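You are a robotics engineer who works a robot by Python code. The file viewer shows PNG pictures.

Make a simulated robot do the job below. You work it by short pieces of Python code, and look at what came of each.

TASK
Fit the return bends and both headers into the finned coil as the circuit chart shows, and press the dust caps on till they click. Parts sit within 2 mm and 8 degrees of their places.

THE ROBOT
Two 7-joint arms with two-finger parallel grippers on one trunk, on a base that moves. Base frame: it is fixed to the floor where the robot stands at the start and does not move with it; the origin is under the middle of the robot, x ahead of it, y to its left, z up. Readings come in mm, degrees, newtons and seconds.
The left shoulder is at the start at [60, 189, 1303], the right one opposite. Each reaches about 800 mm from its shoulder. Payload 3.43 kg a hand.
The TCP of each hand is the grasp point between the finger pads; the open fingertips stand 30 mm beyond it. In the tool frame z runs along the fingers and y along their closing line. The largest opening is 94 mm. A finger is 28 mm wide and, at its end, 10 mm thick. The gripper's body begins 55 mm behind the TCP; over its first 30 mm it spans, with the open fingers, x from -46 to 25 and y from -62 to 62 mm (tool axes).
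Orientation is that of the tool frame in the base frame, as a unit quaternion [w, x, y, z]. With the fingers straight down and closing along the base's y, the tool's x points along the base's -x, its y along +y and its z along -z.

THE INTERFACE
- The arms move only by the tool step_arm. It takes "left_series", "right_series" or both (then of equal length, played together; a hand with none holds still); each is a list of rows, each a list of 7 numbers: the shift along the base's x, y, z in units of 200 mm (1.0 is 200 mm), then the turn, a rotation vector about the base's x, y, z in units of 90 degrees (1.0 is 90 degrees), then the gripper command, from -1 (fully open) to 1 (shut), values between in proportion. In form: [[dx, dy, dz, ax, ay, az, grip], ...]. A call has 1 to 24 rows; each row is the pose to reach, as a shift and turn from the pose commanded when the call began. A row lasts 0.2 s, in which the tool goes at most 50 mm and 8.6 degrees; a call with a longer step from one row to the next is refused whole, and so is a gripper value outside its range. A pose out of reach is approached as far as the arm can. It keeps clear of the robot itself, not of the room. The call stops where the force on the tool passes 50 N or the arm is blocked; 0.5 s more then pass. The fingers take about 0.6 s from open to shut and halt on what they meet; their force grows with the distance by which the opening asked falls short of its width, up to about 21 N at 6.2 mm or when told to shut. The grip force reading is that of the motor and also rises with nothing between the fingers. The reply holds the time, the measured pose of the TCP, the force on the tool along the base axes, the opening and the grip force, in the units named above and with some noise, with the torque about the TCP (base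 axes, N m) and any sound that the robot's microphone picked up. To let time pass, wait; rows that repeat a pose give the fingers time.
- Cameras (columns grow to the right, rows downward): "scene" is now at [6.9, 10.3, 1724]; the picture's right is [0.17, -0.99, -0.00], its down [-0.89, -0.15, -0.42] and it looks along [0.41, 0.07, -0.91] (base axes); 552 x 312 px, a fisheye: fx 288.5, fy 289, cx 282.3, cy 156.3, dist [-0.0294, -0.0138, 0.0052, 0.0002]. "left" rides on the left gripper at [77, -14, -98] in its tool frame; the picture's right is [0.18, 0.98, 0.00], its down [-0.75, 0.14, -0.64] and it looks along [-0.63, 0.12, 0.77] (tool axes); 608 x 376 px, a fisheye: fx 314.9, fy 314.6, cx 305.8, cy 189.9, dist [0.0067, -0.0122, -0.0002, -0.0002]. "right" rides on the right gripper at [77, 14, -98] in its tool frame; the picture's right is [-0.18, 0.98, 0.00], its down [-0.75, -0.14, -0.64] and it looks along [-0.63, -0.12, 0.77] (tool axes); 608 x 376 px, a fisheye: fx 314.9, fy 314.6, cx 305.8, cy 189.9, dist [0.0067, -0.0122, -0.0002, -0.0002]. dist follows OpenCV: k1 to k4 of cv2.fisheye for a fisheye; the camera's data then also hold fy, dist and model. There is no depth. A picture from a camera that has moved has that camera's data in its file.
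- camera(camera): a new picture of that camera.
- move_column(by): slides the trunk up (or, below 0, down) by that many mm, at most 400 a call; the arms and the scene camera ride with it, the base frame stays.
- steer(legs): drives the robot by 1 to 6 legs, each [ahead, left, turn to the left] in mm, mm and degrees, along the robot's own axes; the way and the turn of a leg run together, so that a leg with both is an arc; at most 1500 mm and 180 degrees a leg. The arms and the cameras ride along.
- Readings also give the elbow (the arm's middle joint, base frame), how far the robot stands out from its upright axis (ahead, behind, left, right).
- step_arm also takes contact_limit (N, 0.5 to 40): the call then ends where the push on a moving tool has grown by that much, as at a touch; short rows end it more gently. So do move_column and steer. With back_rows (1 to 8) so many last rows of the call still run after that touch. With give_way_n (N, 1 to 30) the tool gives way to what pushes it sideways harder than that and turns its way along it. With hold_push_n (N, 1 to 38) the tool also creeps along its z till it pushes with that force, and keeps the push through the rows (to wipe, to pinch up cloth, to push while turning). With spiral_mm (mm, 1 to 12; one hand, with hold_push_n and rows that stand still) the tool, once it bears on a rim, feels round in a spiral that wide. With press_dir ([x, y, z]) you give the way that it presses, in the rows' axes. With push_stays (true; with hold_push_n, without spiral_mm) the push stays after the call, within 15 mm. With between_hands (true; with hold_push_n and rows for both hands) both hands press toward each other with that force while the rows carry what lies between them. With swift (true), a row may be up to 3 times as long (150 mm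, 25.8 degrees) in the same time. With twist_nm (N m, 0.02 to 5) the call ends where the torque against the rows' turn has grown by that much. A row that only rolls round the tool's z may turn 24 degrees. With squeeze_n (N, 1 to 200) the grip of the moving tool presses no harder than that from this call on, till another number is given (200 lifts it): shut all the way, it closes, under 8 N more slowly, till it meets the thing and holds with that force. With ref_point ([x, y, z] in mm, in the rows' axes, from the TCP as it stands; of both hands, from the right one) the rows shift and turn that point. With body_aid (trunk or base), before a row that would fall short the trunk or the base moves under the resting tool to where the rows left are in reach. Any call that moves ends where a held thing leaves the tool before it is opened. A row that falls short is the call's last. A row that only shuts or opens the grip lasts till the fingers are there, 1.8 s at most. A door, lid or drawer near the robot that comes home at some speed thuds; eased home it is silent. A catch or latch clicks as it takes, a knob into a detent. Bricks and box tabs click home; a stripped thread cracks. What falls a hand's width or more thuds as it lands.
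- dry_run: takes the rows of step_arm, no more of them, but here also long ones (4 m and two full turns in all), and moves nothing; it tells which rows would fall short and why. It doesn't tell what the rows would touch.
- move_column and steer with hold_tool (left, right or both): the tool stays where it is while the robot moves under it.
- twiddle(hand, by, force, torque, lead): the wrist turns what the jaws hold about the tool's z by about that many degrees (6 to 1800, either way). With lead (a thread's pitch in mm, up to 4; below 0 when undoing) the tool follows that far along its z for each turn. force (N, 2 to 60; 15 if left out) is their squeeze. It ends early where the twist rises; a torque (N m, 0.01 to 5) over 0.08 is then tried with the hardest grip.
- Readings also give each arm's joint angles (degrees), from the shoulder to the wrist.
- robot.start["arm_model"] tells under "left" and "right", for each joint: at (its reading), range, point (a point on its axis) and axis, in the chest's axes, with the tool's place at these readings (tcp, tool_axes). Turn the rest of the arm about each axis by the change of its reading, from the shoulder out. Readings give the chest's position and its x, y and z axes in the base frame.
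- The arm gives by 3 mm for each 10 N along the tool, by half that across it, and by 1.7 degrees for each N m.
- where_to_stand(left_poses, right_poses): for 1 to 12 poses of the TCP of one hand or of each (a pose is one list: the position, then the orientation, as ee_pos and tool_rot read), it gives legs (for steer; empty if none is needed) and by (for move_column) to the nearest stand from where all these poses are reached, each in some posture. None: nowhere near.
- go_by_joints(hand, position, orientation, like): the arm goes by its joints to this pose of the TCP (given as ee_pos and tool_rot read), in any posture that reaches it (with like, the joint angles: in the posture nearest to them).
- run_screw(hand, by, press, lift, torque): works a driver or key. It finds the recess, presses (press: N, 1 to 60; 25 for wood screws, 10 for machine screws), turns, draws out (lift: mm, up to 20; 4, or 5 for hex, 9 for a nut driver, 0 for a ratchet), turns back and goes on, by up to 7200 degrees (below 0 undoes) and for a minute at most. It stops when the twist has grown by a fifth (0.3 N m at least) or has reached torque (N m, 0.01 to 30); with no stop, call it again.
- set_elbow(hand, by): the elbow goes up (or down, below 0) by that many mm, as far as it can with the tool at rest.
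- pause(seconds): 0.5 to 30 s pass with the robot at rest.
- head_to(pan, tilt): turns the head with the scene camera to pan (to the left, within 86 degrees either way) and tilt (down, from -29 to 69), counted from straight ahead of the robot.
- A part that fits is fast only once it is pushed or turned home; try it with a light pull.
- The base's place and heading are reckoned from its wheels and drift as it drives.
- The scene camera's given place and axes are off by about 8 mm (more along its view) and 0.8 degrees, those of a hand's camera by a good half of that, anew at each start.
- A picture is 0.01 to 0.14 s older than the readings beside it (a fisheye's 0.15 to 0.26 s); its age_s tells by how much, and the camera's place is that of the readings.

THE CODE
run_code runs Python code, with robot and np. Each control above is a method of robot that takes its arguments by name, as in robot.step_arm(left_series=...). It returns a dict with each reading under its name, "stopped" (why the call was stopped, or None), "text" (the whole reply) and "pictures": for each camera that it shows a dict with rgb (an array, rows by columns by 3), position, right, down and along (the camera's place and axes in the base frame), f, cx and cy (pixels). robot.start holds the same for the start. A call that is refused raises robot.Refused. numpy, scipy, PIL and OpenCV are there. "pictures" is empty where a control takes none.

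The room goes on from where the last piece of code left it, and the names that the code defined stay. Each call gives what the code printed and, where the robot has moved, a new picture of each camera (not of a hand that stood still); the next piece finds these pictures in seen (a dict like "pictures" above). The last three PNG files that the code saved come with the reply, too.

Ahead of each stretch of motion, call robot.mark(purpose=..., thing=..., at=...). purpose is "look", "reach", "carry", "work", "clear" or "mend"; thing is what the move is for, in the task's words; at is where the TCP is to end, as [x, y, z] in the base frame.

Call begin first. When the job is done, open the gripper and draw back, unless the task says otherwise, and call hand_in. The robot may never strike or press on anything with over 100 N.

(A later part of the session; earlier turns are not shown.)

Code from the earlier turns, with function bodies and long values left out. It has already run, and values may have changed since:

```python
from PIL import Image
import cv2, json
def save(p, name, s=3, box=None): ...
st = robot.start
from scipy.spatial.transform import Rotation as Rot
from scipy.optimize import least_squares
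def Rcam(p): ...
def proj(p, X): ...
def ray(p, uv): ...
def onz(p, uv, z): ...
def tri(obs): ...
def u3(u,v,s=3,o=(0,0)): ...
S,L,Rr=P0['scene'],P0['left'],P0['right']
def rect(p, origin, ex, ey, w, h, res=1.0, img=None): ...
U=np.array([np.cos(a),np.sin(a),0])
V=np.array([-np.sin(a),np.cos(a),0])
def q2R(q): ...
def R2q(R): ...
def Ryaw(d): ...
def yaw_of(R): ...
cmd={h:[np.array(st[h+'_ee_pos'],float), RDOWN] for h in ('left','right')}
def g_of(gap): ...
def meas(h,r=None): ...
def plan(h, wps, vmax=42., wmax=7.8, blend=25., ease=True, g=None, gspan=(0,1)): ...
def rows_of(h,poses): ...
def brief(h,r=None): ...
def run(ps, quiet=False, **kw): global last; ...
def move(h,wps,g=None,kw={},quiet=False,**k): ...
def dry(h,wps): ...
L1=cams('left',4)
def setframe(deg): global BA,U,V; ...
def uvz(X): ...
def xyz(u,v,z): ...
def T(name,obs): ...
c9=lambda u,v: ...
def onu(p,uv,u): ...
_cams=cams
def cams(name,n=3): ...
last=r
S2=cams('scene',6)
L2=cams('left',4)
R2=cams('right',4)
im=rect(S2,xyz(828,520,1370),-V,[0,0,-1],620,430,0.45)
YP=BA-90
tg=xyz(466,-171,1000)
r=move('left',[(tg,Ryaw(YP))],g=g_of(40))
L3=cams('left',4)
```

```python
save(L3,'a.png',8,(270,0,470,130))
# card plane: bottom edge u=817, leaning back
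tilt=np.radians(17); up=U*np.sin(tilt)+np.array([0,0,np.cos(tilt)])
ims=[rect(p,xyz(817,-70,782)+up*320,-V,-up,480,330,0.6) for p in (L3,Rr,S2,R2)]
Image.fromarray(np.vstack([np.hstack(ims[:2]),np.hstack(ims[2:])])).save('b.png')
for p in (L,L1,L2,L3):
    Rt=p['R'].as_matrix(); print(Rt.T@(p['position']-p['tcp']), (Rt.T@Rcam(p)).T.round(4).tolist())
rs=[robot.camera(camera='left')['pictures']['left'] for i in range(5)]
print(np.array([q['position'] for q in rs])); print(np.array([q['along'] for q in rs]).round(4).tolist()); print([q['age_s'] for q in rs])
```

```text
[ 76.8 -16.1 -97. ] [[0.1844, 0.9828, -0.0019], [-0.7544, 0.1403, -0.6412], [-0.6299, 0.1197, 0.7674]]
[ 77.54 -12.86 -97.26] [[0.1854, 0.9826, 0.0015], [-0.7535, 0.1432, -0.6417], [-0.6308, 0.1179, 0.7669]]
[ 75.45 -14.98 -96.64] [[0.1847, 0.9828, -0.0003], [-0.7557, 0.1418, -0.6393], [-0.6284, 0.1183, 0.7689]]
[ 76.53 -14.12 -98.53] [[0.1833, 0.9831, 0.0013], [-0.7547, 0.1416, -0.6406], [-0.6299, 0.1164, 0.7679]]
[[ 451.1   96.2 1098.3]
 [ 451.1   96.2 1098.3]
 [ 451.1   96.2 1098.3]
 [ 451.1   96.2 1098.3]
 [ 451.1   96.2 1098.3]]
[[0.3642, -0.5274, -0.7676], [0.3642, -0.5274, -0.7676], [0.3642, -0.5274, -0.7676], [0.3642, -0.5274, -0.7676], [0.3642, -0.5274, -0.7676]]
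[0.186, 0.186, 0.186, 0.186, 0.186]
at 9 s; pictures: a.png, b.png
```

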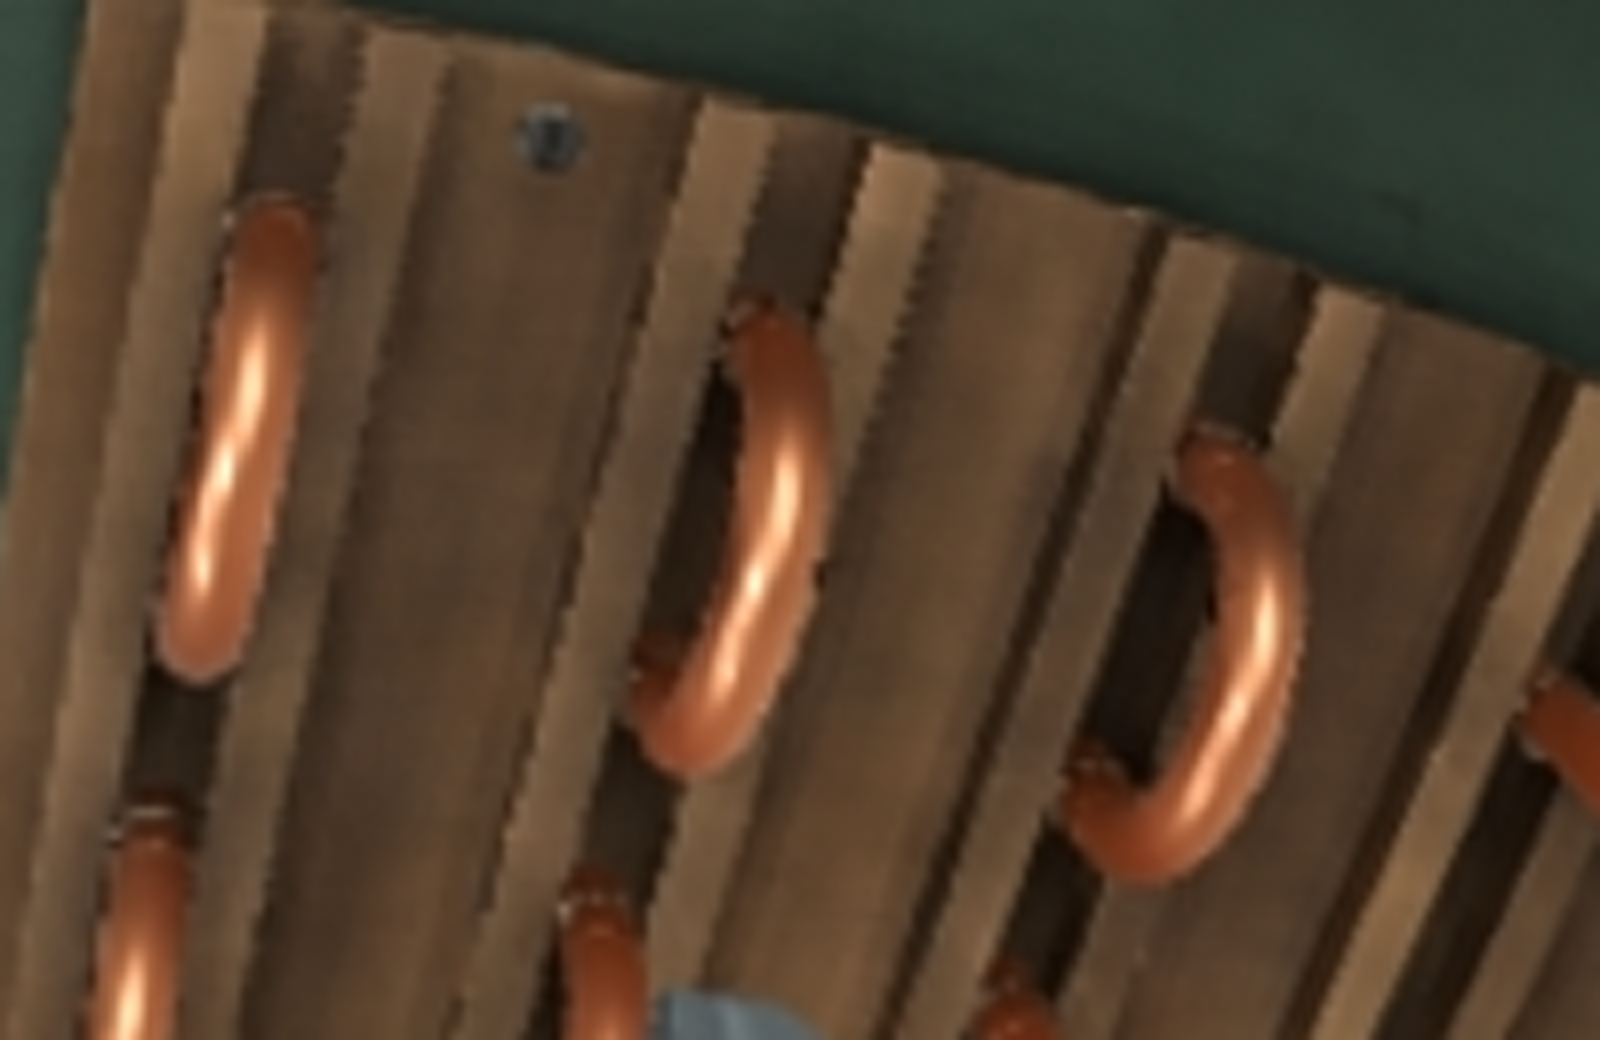

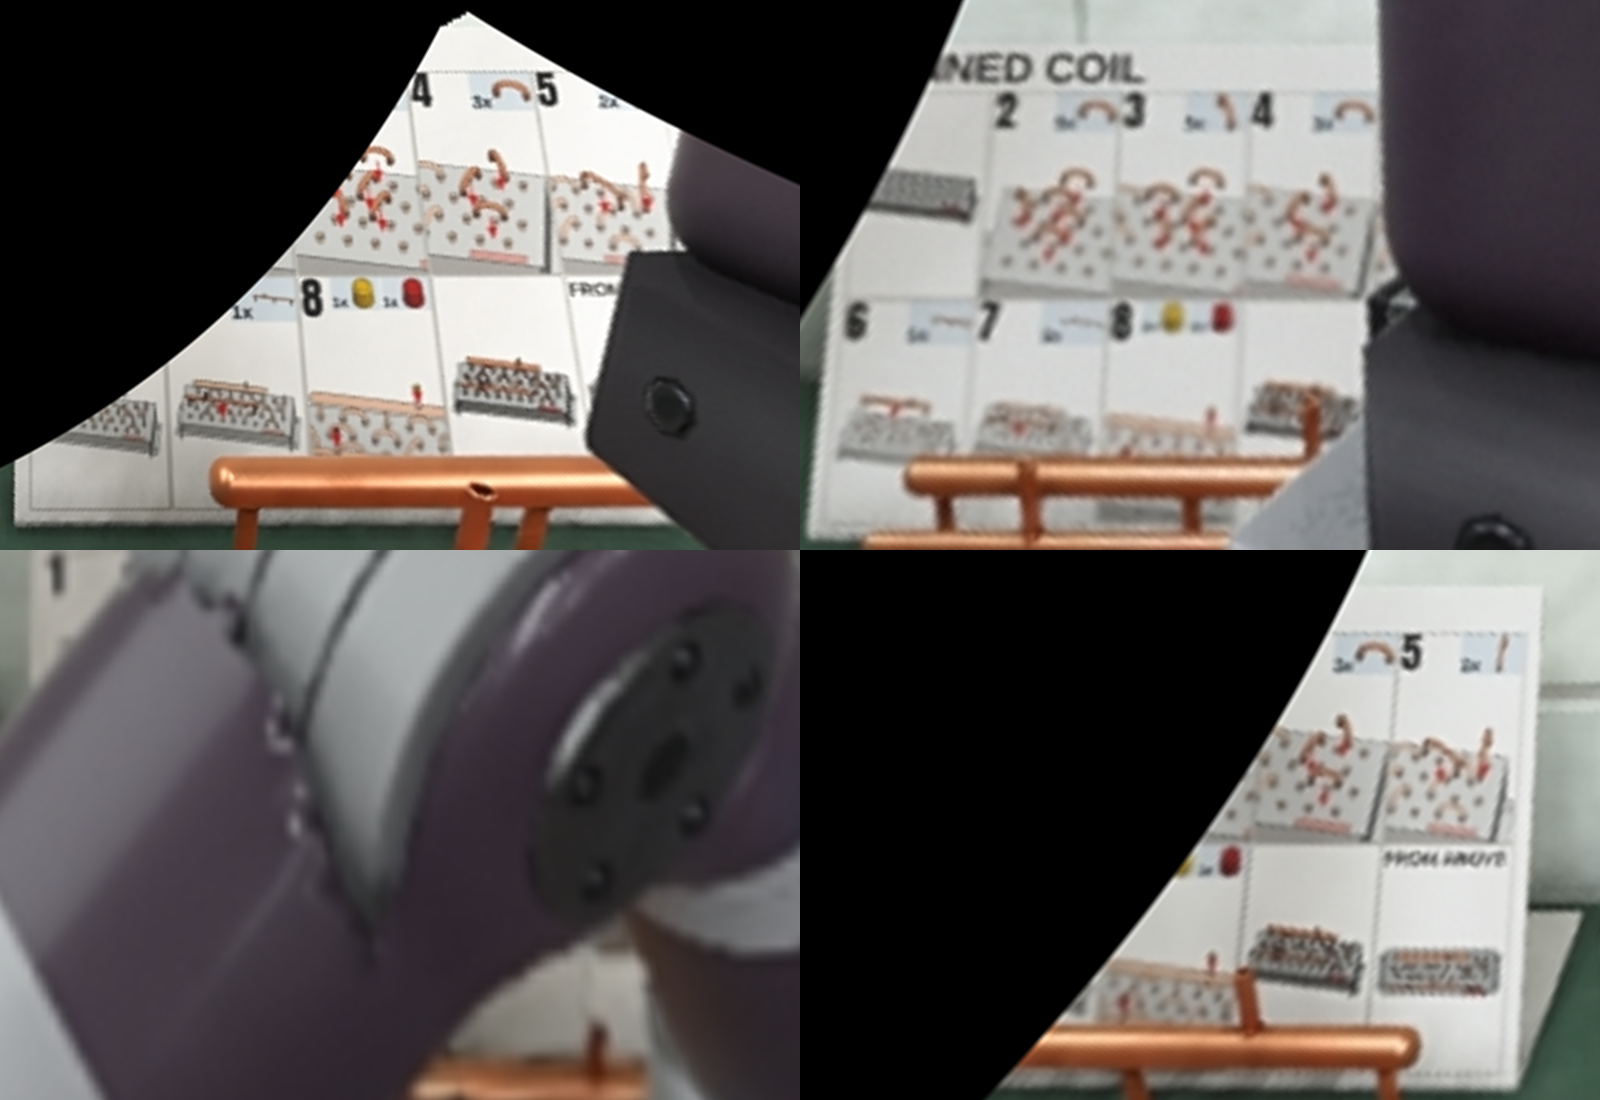

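```python
from scipy.ndimage import map_coordinates, gaussian_filter
print(np.abs(rs[0]['rgb'].astype(int)-rs[1]['rgb']).mean(), seen['left']['position'], L3['position'])
# nominal hand-eye
HE0_t=np.array([77,-14,-98.]); M=np.array([[0.1845,0.9828,0.0],[-0.7546,0.1417,-0.6407],[-0.6297,0.1182,0.7678]]).T
uu,_,vv=np.linalg.svd(M); HE0_R=Rot.from_matrix(uu@vv)
HE={'t':HE0_t.copy(),'R':HE0_R}
def posed(p,he=None,tcp=None,R=None):
    he=he or HE; q=dict(p); tcp=p['tcp'] if tcp is None else tcp; R=p['R'] if R is None else R
    q['position']=tcp+R.apply(he['t']); Mx=(R*he['R']).as_matrix(); q['right'],q['down'],q['along']=Mx.T
    return q
def toolcam(p,he=None): return posed(p,he,np.zeros(3),Rot.identity())
def grid(p,name,boxes,s=10):
    ims=[]
    for pp,b in boxes:
        a=pp['rgb'][b[1]:b[3],b[0]:b[2]]; a=cv2.resize(np.ascontiguousarray(a),None,fx=s,fy=s,interpolation=cv2.INTER_CUBIC)
        for x in range((b[0]+9)//10*10,b[2],10):
            X=int((x-b[0]+.5)*s); cv2.line(a,(X,0),(X,8),(255,255,0),1); cv2.putText(a,str(x),(X+2,18),0,0.35,(255,255,0),1)
        for y in range((b[1]+9)//10*10,b[3],10):
            Y=int((y-b[1]+.5)*s); cv2.line(a,(0,Y),(8,Y),(255,255,0),1); cv2.putText(a,str(y),(10,Y+4),0,0.35,(255,255,0),1)
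        ims.append(a)
    H=max(i.shape[0] for i in ims)
    Image.fromarray(np.hstack([np.pad(i,((0,H-i.shape[0]),(0,4),(0,0))) for i in ims])).save(name)
grid(None,'a.png',[(L2,(135,90,215,170)),(L2,(380,125,460,205))])
grid(None,'b.png',[(L3,(195,95,275,175)),(L3,(330,115,410,195))])
for nm,obs in dict(s_fl=[(L3,u3(1016,52)),(L1,u3(1318,13)),(L,u3(513,106))],s_bl=[(L3,u3(1583,248)),(L1,u3(1695,17)),(L,u3(682,505))],
                   s_br=[(L2,u3(1418,371)),(L1,u3(1607,595))],s_fr=[(L2,u3(1002,437)),(L,u3(52,362))],
                   stub=[(L3,u3(1512,697)),(L1,u3(1778,335))],stub2=[(L2,u3(1620,220)),(L1,u3(1787,550))]).items():
    T(nm,[(posed(p),uv) for p,uv in obs])
```

```text
9.775881275662561 [ 451.1   96.2 1098.3] [ 451.1   96.2 1098.3]
s_fl [ 485.59 -129.65  809.14] [array([ 0.1, -1.6]), array([0.7, 1.7]), array([ 0.5, -0.5])]
s_bl [ 703.17 -128.44  813.32] [array([ 0.6, -1.1]), array([0.5, 1.5]), array([ 0.4, -0.7])]
s_br [ 702.44 -506.73  816.91] [array([ 0.1, -0.1]), array([-0.1,  0.1])]
s_fr [ 485.61 -507.98  812.35] [array([ 0.5, -0.2]), array([-0.2, -0.3])]
stub [ 651.76 -235.5   941.86] [array([0.4, 0.2]), array([-0.3, -0. ])]
stub2 [ 735.05 -383.99  926.41] [array([ 0.7, -0.5]), array([-0.5,  0.3])]
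at 9 s; pictures: a.png, b.png
```

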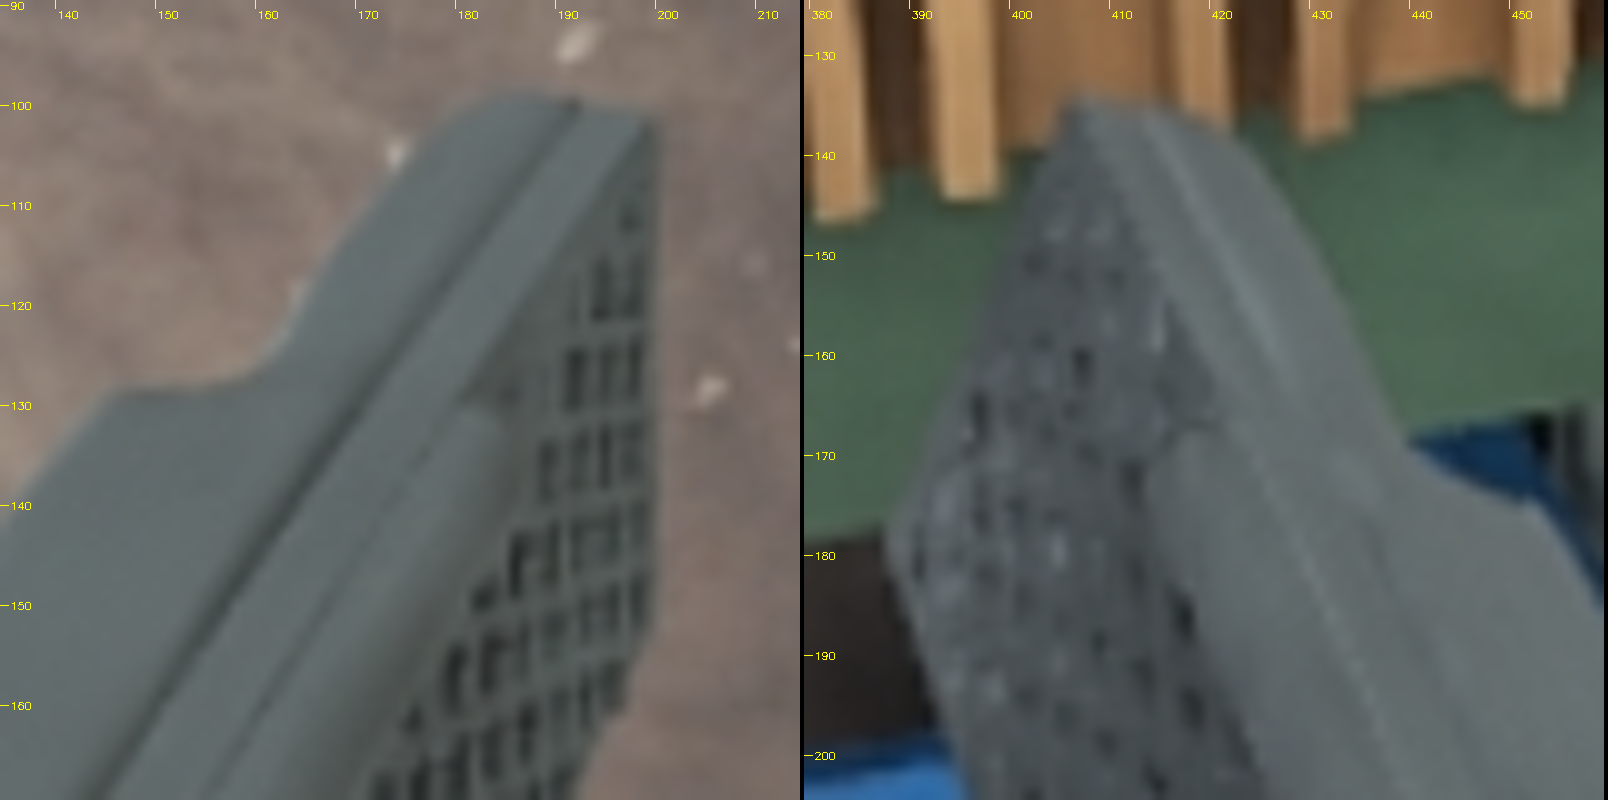

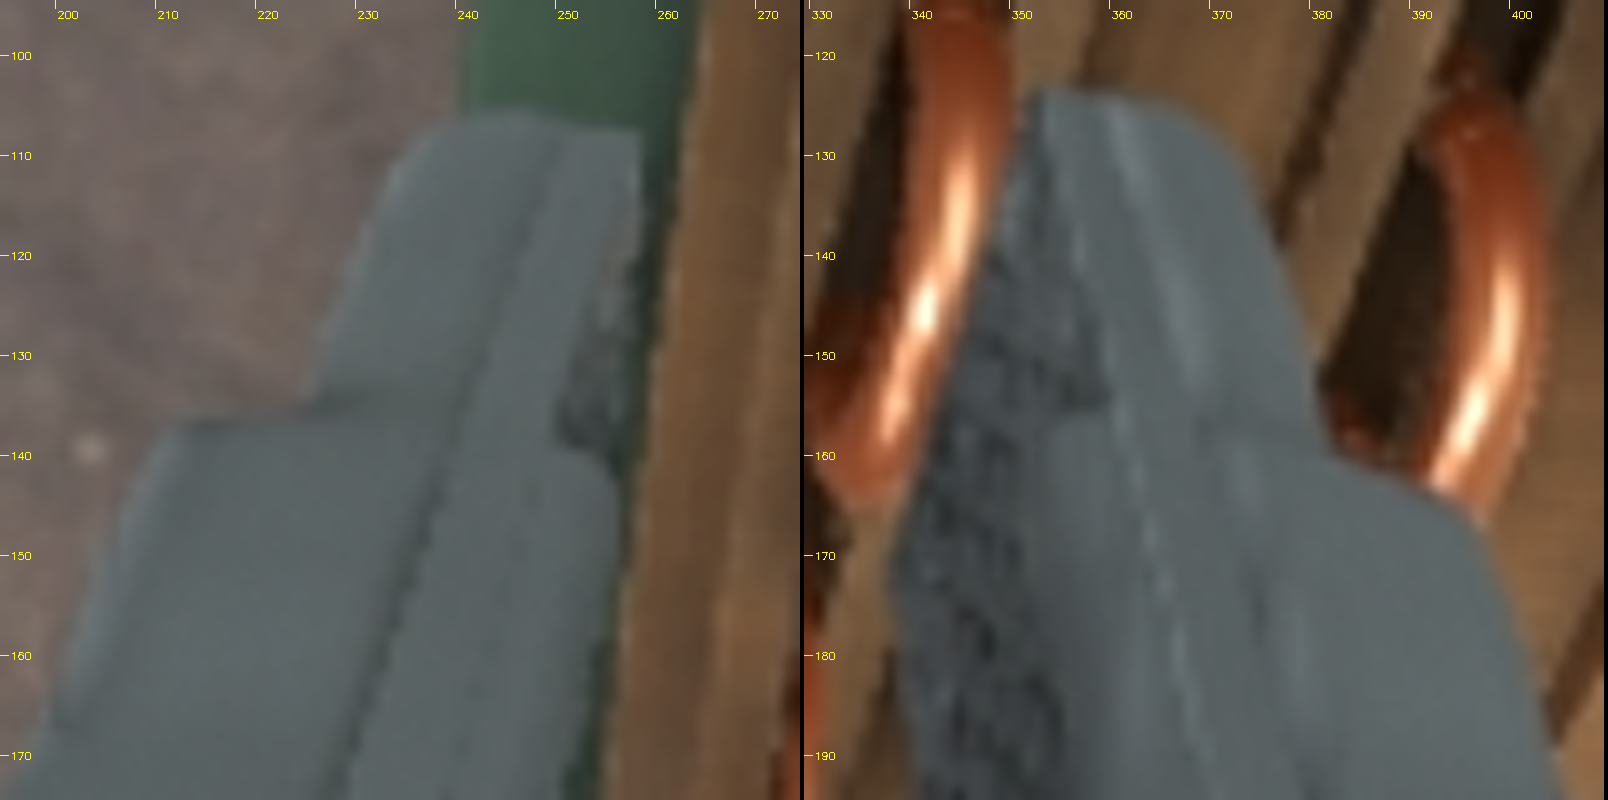

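```python
FO=[(1,-1,94.2,(199.7,101.0),1),(-1,-1,94.2,(199.8,152),0.3),(1,1,94.2,(405.7,134.2),1),(-1,1,94.2,(387.5,178),0.7),
    (1,-1,40.4,(258.5,107.6),1),(1,1,40.4,(353,123.3),1),(-1,1,40.4,(337.7,172),0.5)]
def mkhe(x): return {'t':HE0_t+x[:3],'R':Rot.from_rotvec(np.radians(x[3:6]))*HE0_R}
def fres(x):
    c=toolcam(L3,mkhe(x)); out=[]
    for sx,sy,g,uv,w in FO: out+=list(w*(proj(c,[sx*x[6],sy*(g/2+x[7]),30])[0]-uv)/0.5)
    return np.array(out+list(x[:3]/4)+list(x[3:6]/0.35)+[(x[6]-14)/3,x[7]/0.5])
s=least_squares(fres,np.array([0,0,0,0,0,0,14,0.])); print(s.x, s.fun.round(1))
print(np.sqrt(np.diag(np.linalg.inv(s.jac.T@s.jac))))
```

```text
[-1.93  1.88  1.7  -0.26 -0.04  0.1  13.74  1.08] [ 0.2 -0.6 -0.  -0.4  0.7 -0.3  0.1  1.1  0.3  0.8 -1.3 -0.   0.2 -1.  -0.5  0.5  0.4 -0.7 -0.1  0.3 -0.1  2.2]
[0.94 0.83 0.97 0.29 0.34 0.19 0.21 0.25]
at 9 s; pictures: none, as the robot has not moved
```

```python
HE=mkhe(s.x[:6])
def copper(p):
    if 'cop' not in p:
        a=p['rgb'].astype(float); c=(a[...,0]-a[...,1])-0.6*(a[...,1]-a[...,2])
        p['cop']=gaussian_filter(c,0.6)
    return p['cop']
def gmask(p):
    """True where the gripper hides the view"""
    if 'gm' in p: return p['gm']
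    m=np.zeros(p['rgb'].shape[:2],np.uint8); c=toolcam(p); g=p.get('gap',94.2)/2
    for sy in (-1,1):
        for (z0,z1,t0,t1) in ((30.5,10,10,12.5),(11,-55,17,24)):
            P=[(sx*14.3,sy*(g+t),z) for sx in(-1,1) for z,tt in ((z0,t0),(z1,t1)) for t in (0.3,tt+1)]
            cv2.fillConvexPoly(m,cv2.convexHull(np.round(proj(c,P)).astype(np.int32)),1)
    cv2.fillPoly(m,[np.array([(100,222),(300,250),(497,267),(525,340),(530,376),(40,376),(55,290),(68,230)],np.int32)],1)
    p['gm']=cv2.dilate(m,np.ones((3,3),np.uint8))>0
    return p['gm']
def bend_line(span,Rb,leg,n=28,nl=4):
    """centre line in the bend's frame: x along the span, z up, apex at z=0"""
    h=span/2; pts=[];tan=[]
    for z in np.linspace(-Rb-leg,-Rb,nl,endpoint=False): pts.append((-h,0,z)); tan.append((0,0,1))
    for a in np.linspace(np.pi,np.pi/2,n//2,endpoint=False): pts.append((-h+Rb+Rb*np.cos(a),0,-Rb+Rb*np.sin(a))); tan.append((np.sin(a),0,-np.cos(a)))
    if span>50:
        for x in np.linspace(-h+Rb,h-Rb,10,endpoint=False): pts.append((x,0,0)); tan.append((1,0,0))
    for a in np.linspace(np.pi/2,0,n//2+1): pts.append((h-Rb+Rb*np.cos(a),0,-Rb+Rb*np.sin(a))); tan.append((np.sin(a),0,-np.cos(a)))
    for z in np.linspace(-Rb,-Rb-leg,nl+1)[1:]: pts.append((h,0,z)); tan.append((0,0,-1))
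    return np.array(pts,float),np.array(tan,float)
def sil(cam,C,Tn,r):
    v=C-cam['position']; d=np.linalg.norm(v,axis=1,keepdims=True); v=v/d
    n=np.cross(Tn,v); nn=np.linalg.norm(n,axis=1,keepdims=True); n=n/np.maximum(nn,1e-6)
    r=np.broadcast_to(np.asarray(r,float).reshape(-1,1),(len(C),1))
    S_=np.vstack([C+r*n,C-r*n]); uv=proj(cam,S_); c=np.vstack([proj(cam,C)]*2)
    nr=uv-c; rad=np.linalg.norm(nr,axis=1,keepdims=True)
    return uv,nr/rad,c,rad[:,0],np.tile(nn[:,0],2)
def edges(p,cam,C,Tn,r,rng=4.,minstep=4.,mask=True,feat=copper):
    uv,nr,c,rad,nn=sil(cam,C,Tn,r); n=len(C)
    D=np.linalg.norm((uv+nr*1.5)[:,None]-c[None,:n],axis=2)-rad[None,:n]
    ok=(D.min(1)>0.6)&(nn>0.2)
    H,W=p['rgb'].shape[:2]
    ok&=(uv[:,0]>3)&(uv[:,0]<W-4)&(uv[:,1]>3)&(uv[:,1]<H-4)
    if mask:
        gm=gmask(p)
        for o in (-2,0,2):
            q=np.clip(np.round(uv+o*nr).astype(int),0,[W-1,H-1]); ok&=~gm[q[:,1],q[:,0]]
    ts=np.arange(-rng-1,rng+1.01,0.25); Q=uv[:,None]+nr[:,None]*ts[None,:,None]
    pr=map_coordinates(feat(p),[Q[...,1],Q[...,0]],order=1,mode='nearest')
    gr=pr[:,:-8]-pr[:,8:]; tt=ts[4:-4]
    k=np.argmax(gr*np.exp(-0.5*(tt/(rng*1.2))**2),1); best=gr[np.arange(len(k)),k]
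    w=np.clip(gr-0.6*best[:,None],0,None)*(np.abs(tt[None]-tt[k][:,None])<=1.5)
    t=(w*tt).sum(1)/np.maximum(w.sum(1),1e-6)
    ok&=(best>minstep)&(k>0)&(k<len(tt)-1)
    return uv+nr*t[:,None],ok,nr
def overlay(p,pts,name=None,box=None,s=8,pts2=None,pad=15):
    allp=np.vstack([q for q in (pts,pts2) if q is not None and len(q)])
    if box is None:
        lo=np.clip(allp.min(0)-pad,0,None).astype(int); hi=np.minimum(allp.max(0)+pad,[608,376]).astype(int); box=(lo[0],lo[1],hi[0],hi[1])
    a=cv2.resize(np.ascontiguousarray(p['rgb'][box[1]:box[3],box[0]:box[2]]),None,fx=s,fy=s,interpolation=cv2.INTER_CUBIC)
    for P,col in ((pts,(0,255,0)),(pts2,(0,120,255))):
        if P is None: continue
        for q in P: cv2.circle(a,(int((q[0]-box[0]+.5)*s),int((q[1]-box[1]+.5)*s)),1 if s<6 else 2,col,-1)
    if name: Image.fromarray(a).save(name)
    return a
def hcat(ims,name):
    H=max(i.shape[0] for i in ims)
    Image.fromarray(np.hstack([np.pad(i,((0,H-i.shape[0]),(0,4),(0,0))) for i in ims])).save(name)
def place(line,pos,R): return R.apply(line[0])+pos,R.apply(line[1])
def fit_sil(model,x0,views,prior=None,rngs=(5,3,2,2),**k):
    """model(x)-> list of (view index, cam, C, T, r)"""
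    x=np.array(x0,float)
    for rng in rngs:
        E=[edges(views[i],cam,C,Tn,r,rng,**k) for i,cam,C,Tn,r in model(x)]
        def res(x):
            out=[]
            for (i,cam,C,Tn,r),(e,ok,nr) in zip(model(x),E):
                out.append((((sil(cam,C,Tn,r)[0]-e)*nr).sum(1))[ok])
            out=np.concatenate(out); out=np.sign(out)*np.sqrt(2*0.25*(np.sqrt(1+out**2/0.25)-1))/0.5
            return np.concatenate([out,prior(x)]) if prior else out
        so=least_squares(res,x,x_scale=1.0,diff_step=None); x=so.x
    so.E=E; so.model=model(x); so.n=sum(int(e[1].sum()) for e in E); so.rms=float(np.sqrt(np.mean(so.fun[:so.n]**2))*0.5) if so.n else 9
    so.sd=np.sqrt(np.diag(np.linalg.pinv(so.jac.T@so.jac)))
    return so
def show_fit(so,views,name,s=8,pad=15):
    ims=[]
    for j in sorted(set(m[0] for m in so.model)):
        A=[sil(*m[1:])[0] for m in so.model if m[0]==j]; B=[e[0][e[1]] for m,e in zip(so.model,so.E) if m[0]==j]
        ims.append(overlay(views[j],np.vstack(A),pts2=np.vstack(B),s=s,pad=pad))
    hcat(ims,name)
def Rb_(yaw,lean=0,pitch=0): return Rot.from_euler('z',yaw,degrees=True)*Rot.from_euler('xy',[lean,pitch],degrees=True)
for p in (L,L1): p['gap']=94.2
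for z in (835,840,845):
    print(z,uvz(onz(posed(L3),[u3(903,160),u3(1103,200),u3(1280,245),u3(858,385),u3(1035,410)],z)).round(1).tolist())
for obs in ([(L3,u3(903,160)),(L1,u3(1302,112)),(L,u3(400,88))],[(L3,u3(1103,200)),(L1,u3(1422,100)),(L,u3(447,203))],[(L3,u3(1280,245)),(L1,u3(1530,97)),(L,u3(492,322))],
   [(L3,u3(826,558)),(L2,u3(845,80))],[(L3,u3(978,585)),(L2,u3(988,45))]):
    T('apex',[(posed(p),uv) for p,uv in obs])
```

```text
835 [[462.0, -166.8, 835.0], [519.9, -166.2, 835.0], [576.7, -165.4, 835.0], [461.7, -240.9, 835.0], [518.5, -238.7, 835.0]]
840 [[461.9, -165.5, 840.0], [518.6, -164.9, 840.0], [574.4, -164.1, 840.0], [461.5, -238.1, 840.0], [517.2, -236.0, 840.0]]
845 [[461.7, -164.1, 845.0], [517.3, -163.6, 845.0], [572.0, -162.7, 845.0], [461.3, -235.4, 845.0], [516.0, -233.3, 845.0]]
apex [ 462.3  -165.81  833.72] [array([ 0.6, -1.4]), array([-2.8, -1.7]), array([-2.1,  3.3])]
apex [ 518.58 -164.91  835.6 ] [array([-0.9, -1.5]), array([-2. , -1.5]), array([-1.4,  3.3])]
apex [ 574.46 -164.95  839.19] [array([-0.5,  0.6]), array([-0.9, -1.4]), array([-0.6,  1.2])]
apex [ 460.23 -322.61  823.18] [array([-1.3,  0.1]), array([ 1.1, -0.6])]
apex [ 517.94 -320.35  828.12] [array([-1.2,  0.1]), array([ 1. , -0.5])]
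at 9 s; pictures: none, as the robot has not moved
```

```python
slots=[(0,0),(0,1),(0,2),(0,3),(0,4),(1,0),(1,1),(1,2),(1,3),(1,4),(2,0),(2,1),(2,2)]
views=[L3,L2,L1,L]
def rackmodel(x):
    z,span,r,leg,ang=x[:5]; sh=x[5:8]; out=[]
    line=bend_line(span,span/2,leg,n=16,nl=2)
    CC=[];TT=[]
    for k in range(len(slots)):
        u,v=x[8+2*k:10+2*k]; C,Tn=place(line,xyz(u,v,z),Rb_(ang+90)); CC.append(C); TT.append(Tn)
    C=np.vstack(CC); Tn=np.vstack(TT)
    for i,p in enumerate(views):
        if i>=2:
            Rz=Rot.from_euler('z',sh[2],degrees=True); c0=np.array([240,-110,0.])
            cam=posed(p,None,Rz.apply(p['tcp']-c0)+c0+[sh[0],sh[1],0],Rz*p['R'])
        else: cam=posed(p)
        out.append((i,cam,C,Tn,r))
    return out
x0=[832,42,4.76,3,24,0,0,0]+[q for (a,b) in slots for q in (462+57*a,-167-76*b)]
so=fit_sil(rackmodel,x0,views,prior=lambda x:np.array([x[5]/5,x[6]/5,x[7]/0.5,(x[3]-3)/0.1]+list((x[8:]-x0[8:])/20)),rngs=(6,5,4,3,2,2))
print(so.x[:8],so.sd[:8],so.n,so.rms); print(so.x[8:].reshape(-1,2))
for j,nm in ((0,'a.png'),(2,'b.png'),(1,'c.png')):
    m=so.model[j]; e=so.E[j]; b=[(250,0,450,260),(250,0,420,170),(390,0,560,200)][j]
    overlay(views[j],sil(*m[1:])[0],nm,box=b,s=5,pts2=e[0][e[1]])
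```

```text
[844.88  43.65   4.74   2.99  23.39  -1.34   2.12  -0.53] [0.22 0.17 0.02 0.1  0.1  0.1  0.22 0.03] 1211 0.4877739044542247
[[ 461.29 -170.69]
 [ 461.12 -247.81]
 [ 460.6  -324.11]
 [ 461.04 -357.  ]
 [ 460.69 -448.52]
 [ 516.88 -171.61]
 [ 516.43 -248.09]
 [ 515.71 -324.46]
 [ 515.03 -400.3 ]
 [ 514.38 -472.95]
 [ 572.85 -172.14]
 [ 572.42 -248.71]
 [ 570.85 -324.64]]
at 9 s; pictures: a.png, b.png, c.png
```

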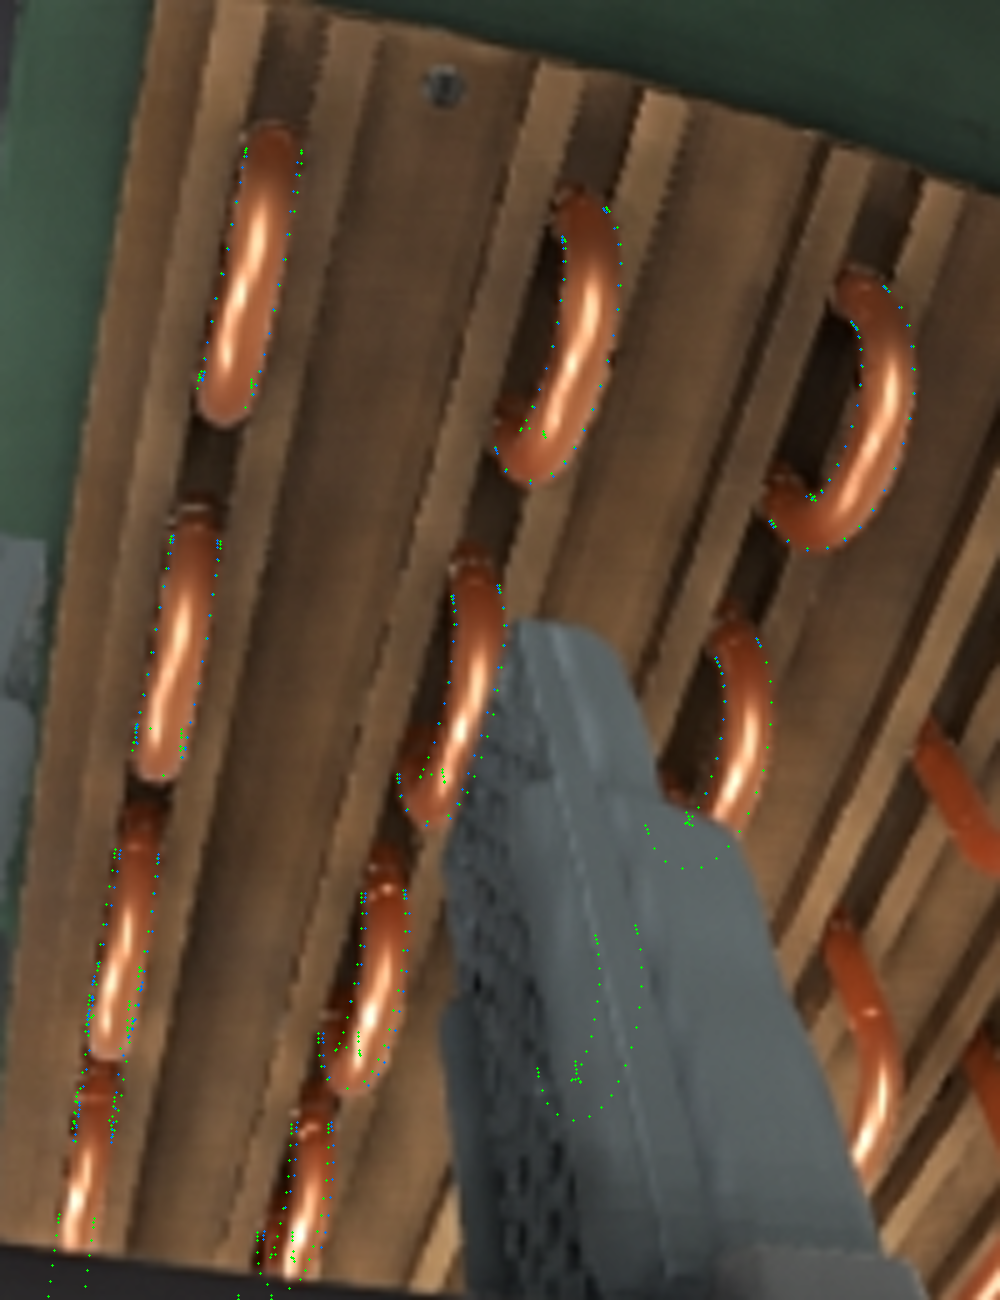

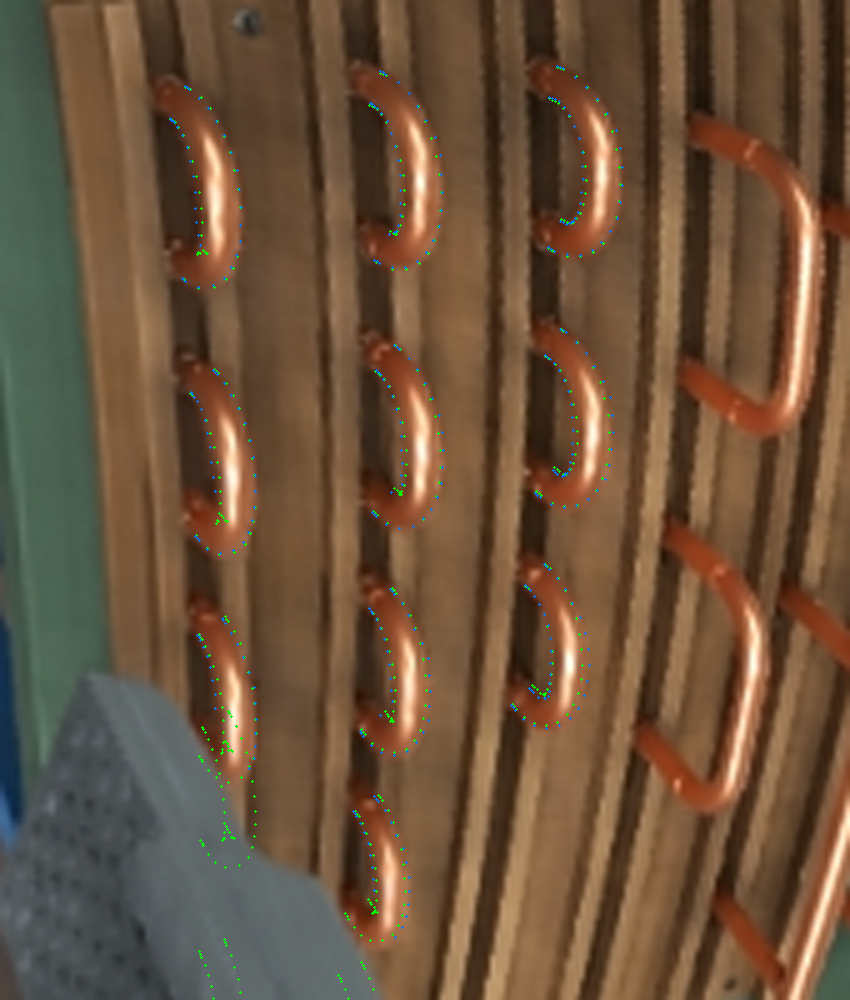

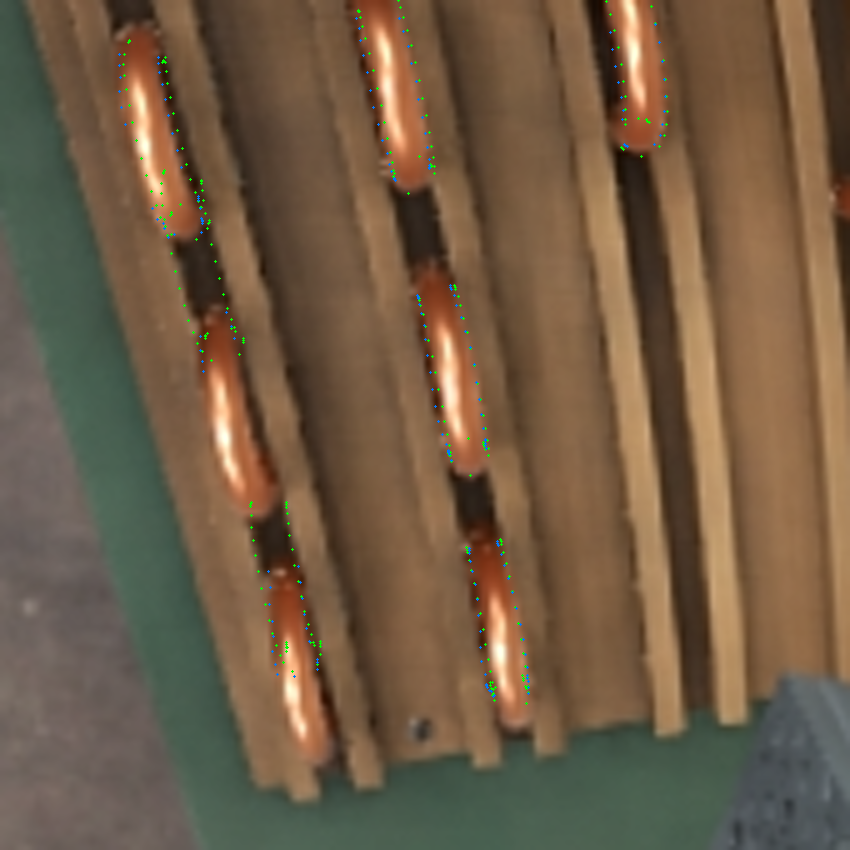

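```python
rack={s_:np.array([*so.x[8+2*k:10+2*k]]) for k,s_ in enumerate(slots)}
rack[(0,3)]=np.array([460,-400.]); rack[(0,4)]=np.array([459.5,-476.])
RANG=23.5; YP=RANG-90
tg=xyz(*rack[(0,0)],895)
r=move('left',[(tg,Ryaw(YP))],g=g_of(24))
L4=cams('left',4); save(L4,'left.png',3)
print(cmd['left'][0]-meas('left')[0]); print(posed(L4,{'t':HE0_t,'R':HE0_R})['position']-L4['position'])
```

```text
left t 10.5 pos [490.9  28.7 894.6] ypr [-66.01   0.    -0.  ] F [-0.1, 0.8, 0.0] T [-0.03, 0.01, 0.01] gap 23.5 gf 0.0 stop None
[-0.07  2.99  0.4 ]
[ 0.11 -0.34 -0.3 ]
at 10 s; pictures: scene, left, left.png
```

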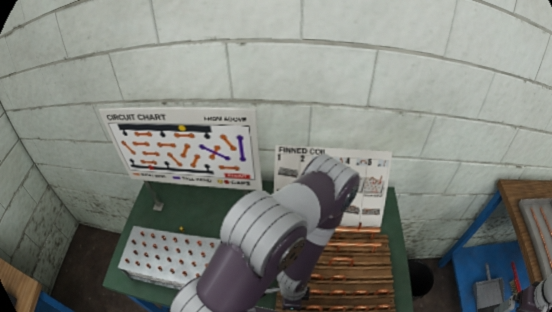

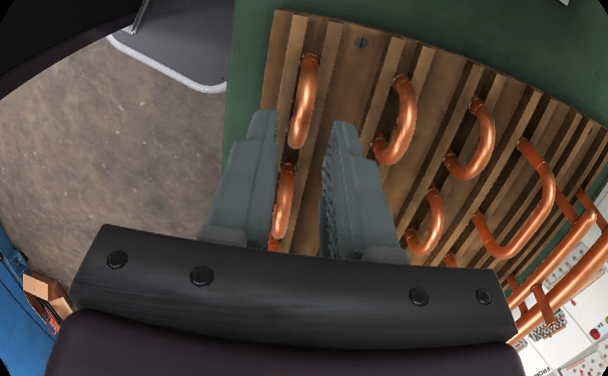

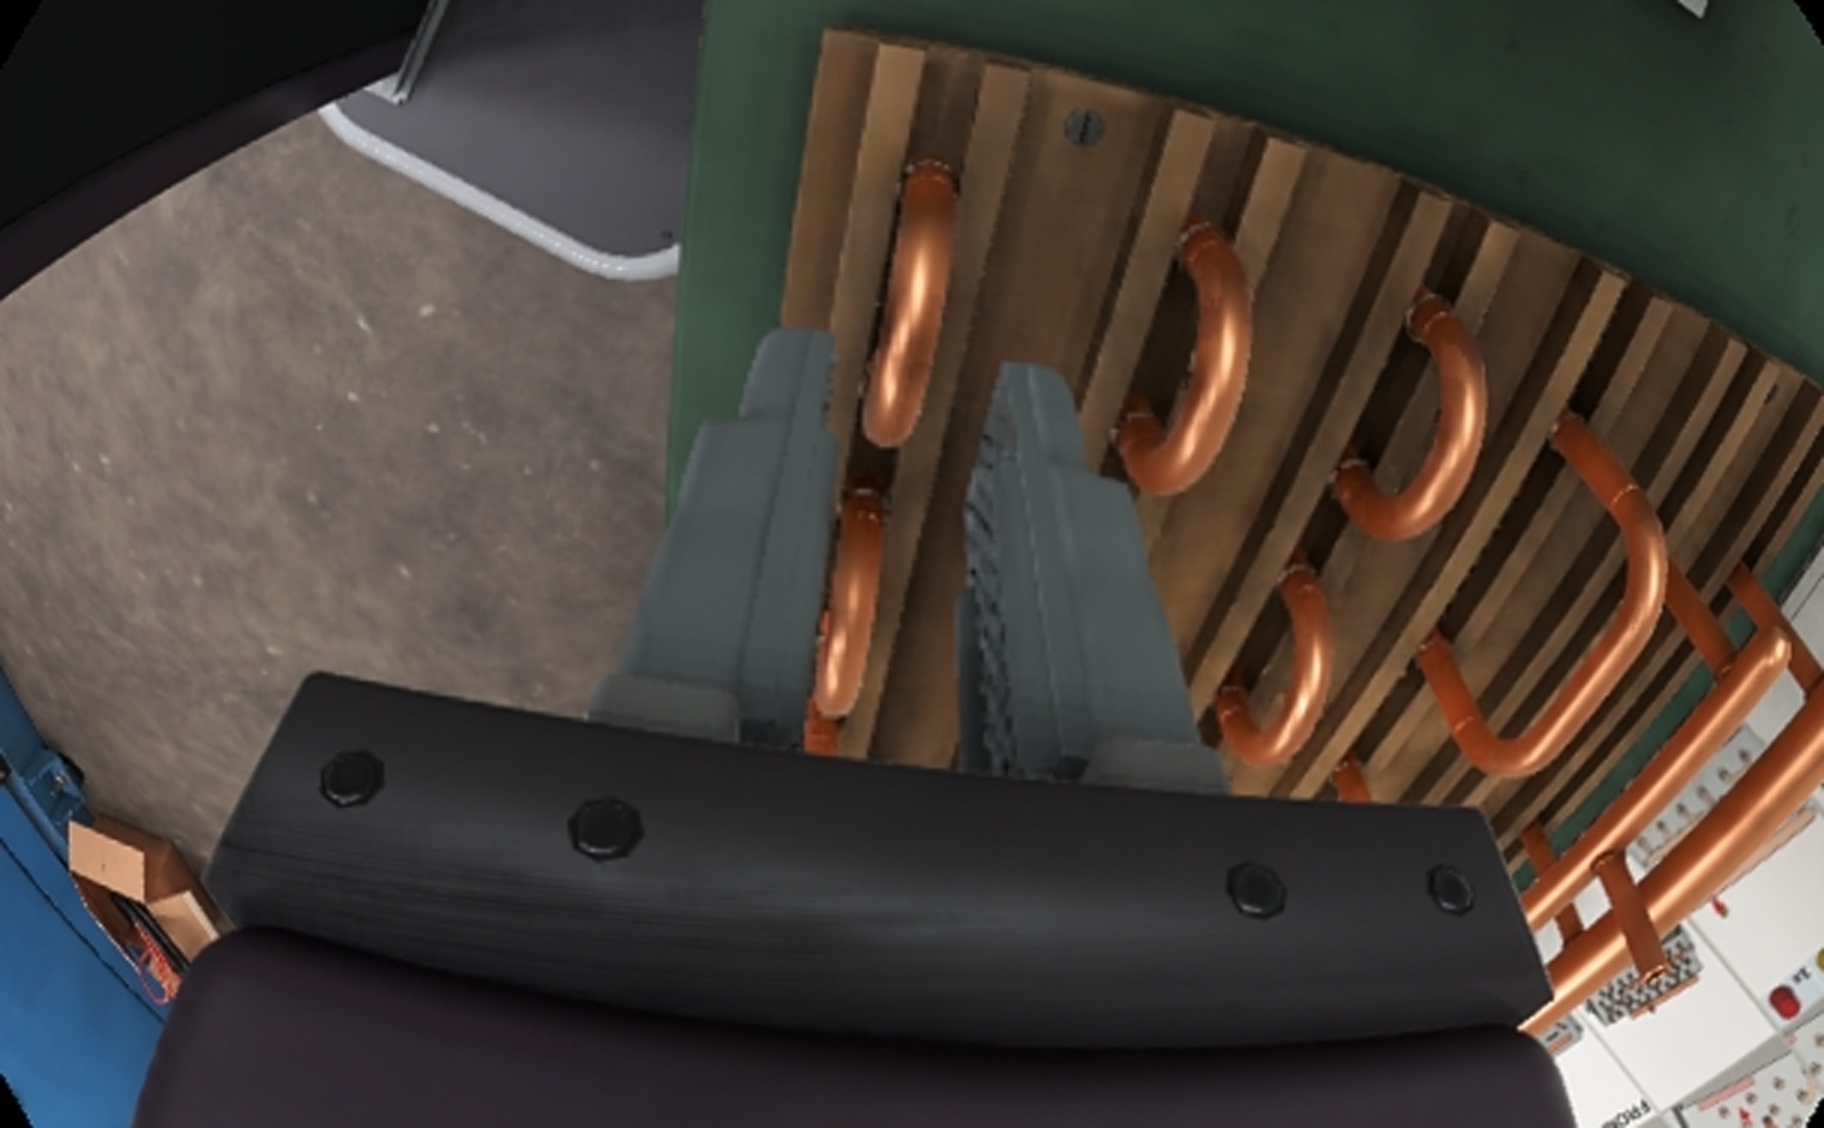

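```python
print(last['text'])
FO+=[(1,-1,23.5,tuple(u3(831,331)),1),(1,1,23.5,tuple(u3(1001,364)),1)]
views=[L3,L4]; sl2=[(0,0),(0,1),(1,0),(1,1),(2,0),(2,1)]
def rackmodel2(x):
    z,span,r,leg,ang=x[:5]; he=mkhe(x[5:11]); out=[]
    line=bend_line(span,span/2,leg,n=24,nl=2)
    CC=[];TT=[]
    for k in range(len(sl2)):
        u,v,le=x[13+3*k:16+3*k]; C,Tn=place(line,xyz(u,v,z),Rb_(ang+90,le)); CC.append(C); TT.append(Tn)
    C=np.vstack(CC); Tn=np.vstack(TT)
    return [(i,posed(p,he),C,Tn,r) for i,p in enumerate(views)]
x0=np.array([845,44,4.76,1,23.5]+list(s.x)+[q for k in sl2 for q in (*rack[k],0)])
so=fit_sil(rackmodel2,x0,views,prior=lambda x:np.concatenate([fres(x[5:13]),[(x[3]-1)/0.1],(x[13:]-x0[13:])/3]),rngs=(5,4,3,2,2))
print(so.x[:13],so.sd[:13],so.n,so.rms); print(so.x[13:].reshape(-1,3))
show_fit(so,views,'a.png',s=4)
print('tcp',uvz(L4['tcp']))
```

```text
t: 10.5
left_ee_pos: [490.9, 28.7, 894.6]
left_tool_rot: [0.0, 0.545, 0.839, 0.0]
left_ft_force: [-0.1, 0.8, 0.0]
left_ft_torque: [-0.03, 0.01, 0.01]
left_finger_gap: 23.5
left_grasp_force: 0.0
left_joint angles: [-13.9, 51.1, 41.6, 112.0, 0.0, -24.7, -52.3]
left_elbow: [570.5, 10.6, 1363.2]
right_ee_pos: [560.6, -545.8, 1167.3]
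right_tool_rot: [0.0, -0.002, 1.0, 0.0]
right_ft_force: [-0.5, 0.8, 0.1]
right_ft_torque: [-0.01, 0.0, 0.0]
right_finger_gap: 93.9
right_grasp_force: 0.0
right_joint angles: [43.4, 17.6, 16.3, 108.8, 0.0, 37.2, -43.4]
right_elbow: [417.2, -413.8, 1569.6]
left joints allow a turn about the tool's z of: [120.0, -220.0]
trunk travel left (down, up): [-875.0, 115.0]
robot x, y, heading: [239.1, -110.7, 0.3]
stands out: [404.0, 255.0, 267.0, 497.0]
chest position: [240.2, -113.7, 1303.6]
chest axes: [[1.0, 0.0032, -0.0012], [-0.0032, 1.0, 0.001], [0.0012, -0.001, 1.0]]
head pan, tilt: [28.1, 43.9]
[848.38  43.74   4.54   1.    23.75  -1.86   4.36   1.61   0.64  -0.1    0.33  13.61   1.06] [0.74 0.18 0.02 0.1  0.19 0.47 0.23 0.68 0.04 0.07 0.16 0.19 0.17] 421 0.288118751651821
[[ 459.51 -170.45   -0.28]
 [ 459.   -244.98    1.39]
 [ 514.17 -171.23    1.16]
 [ 512.96 -246.55   -1.61]
 [ 568.86 -171.59    1.78]
 [ 568.53 -247.7    -0.5 ]]
tcp [ 460.13 -173.45  894.6 ]
at 10 s; pictures: a.png
```

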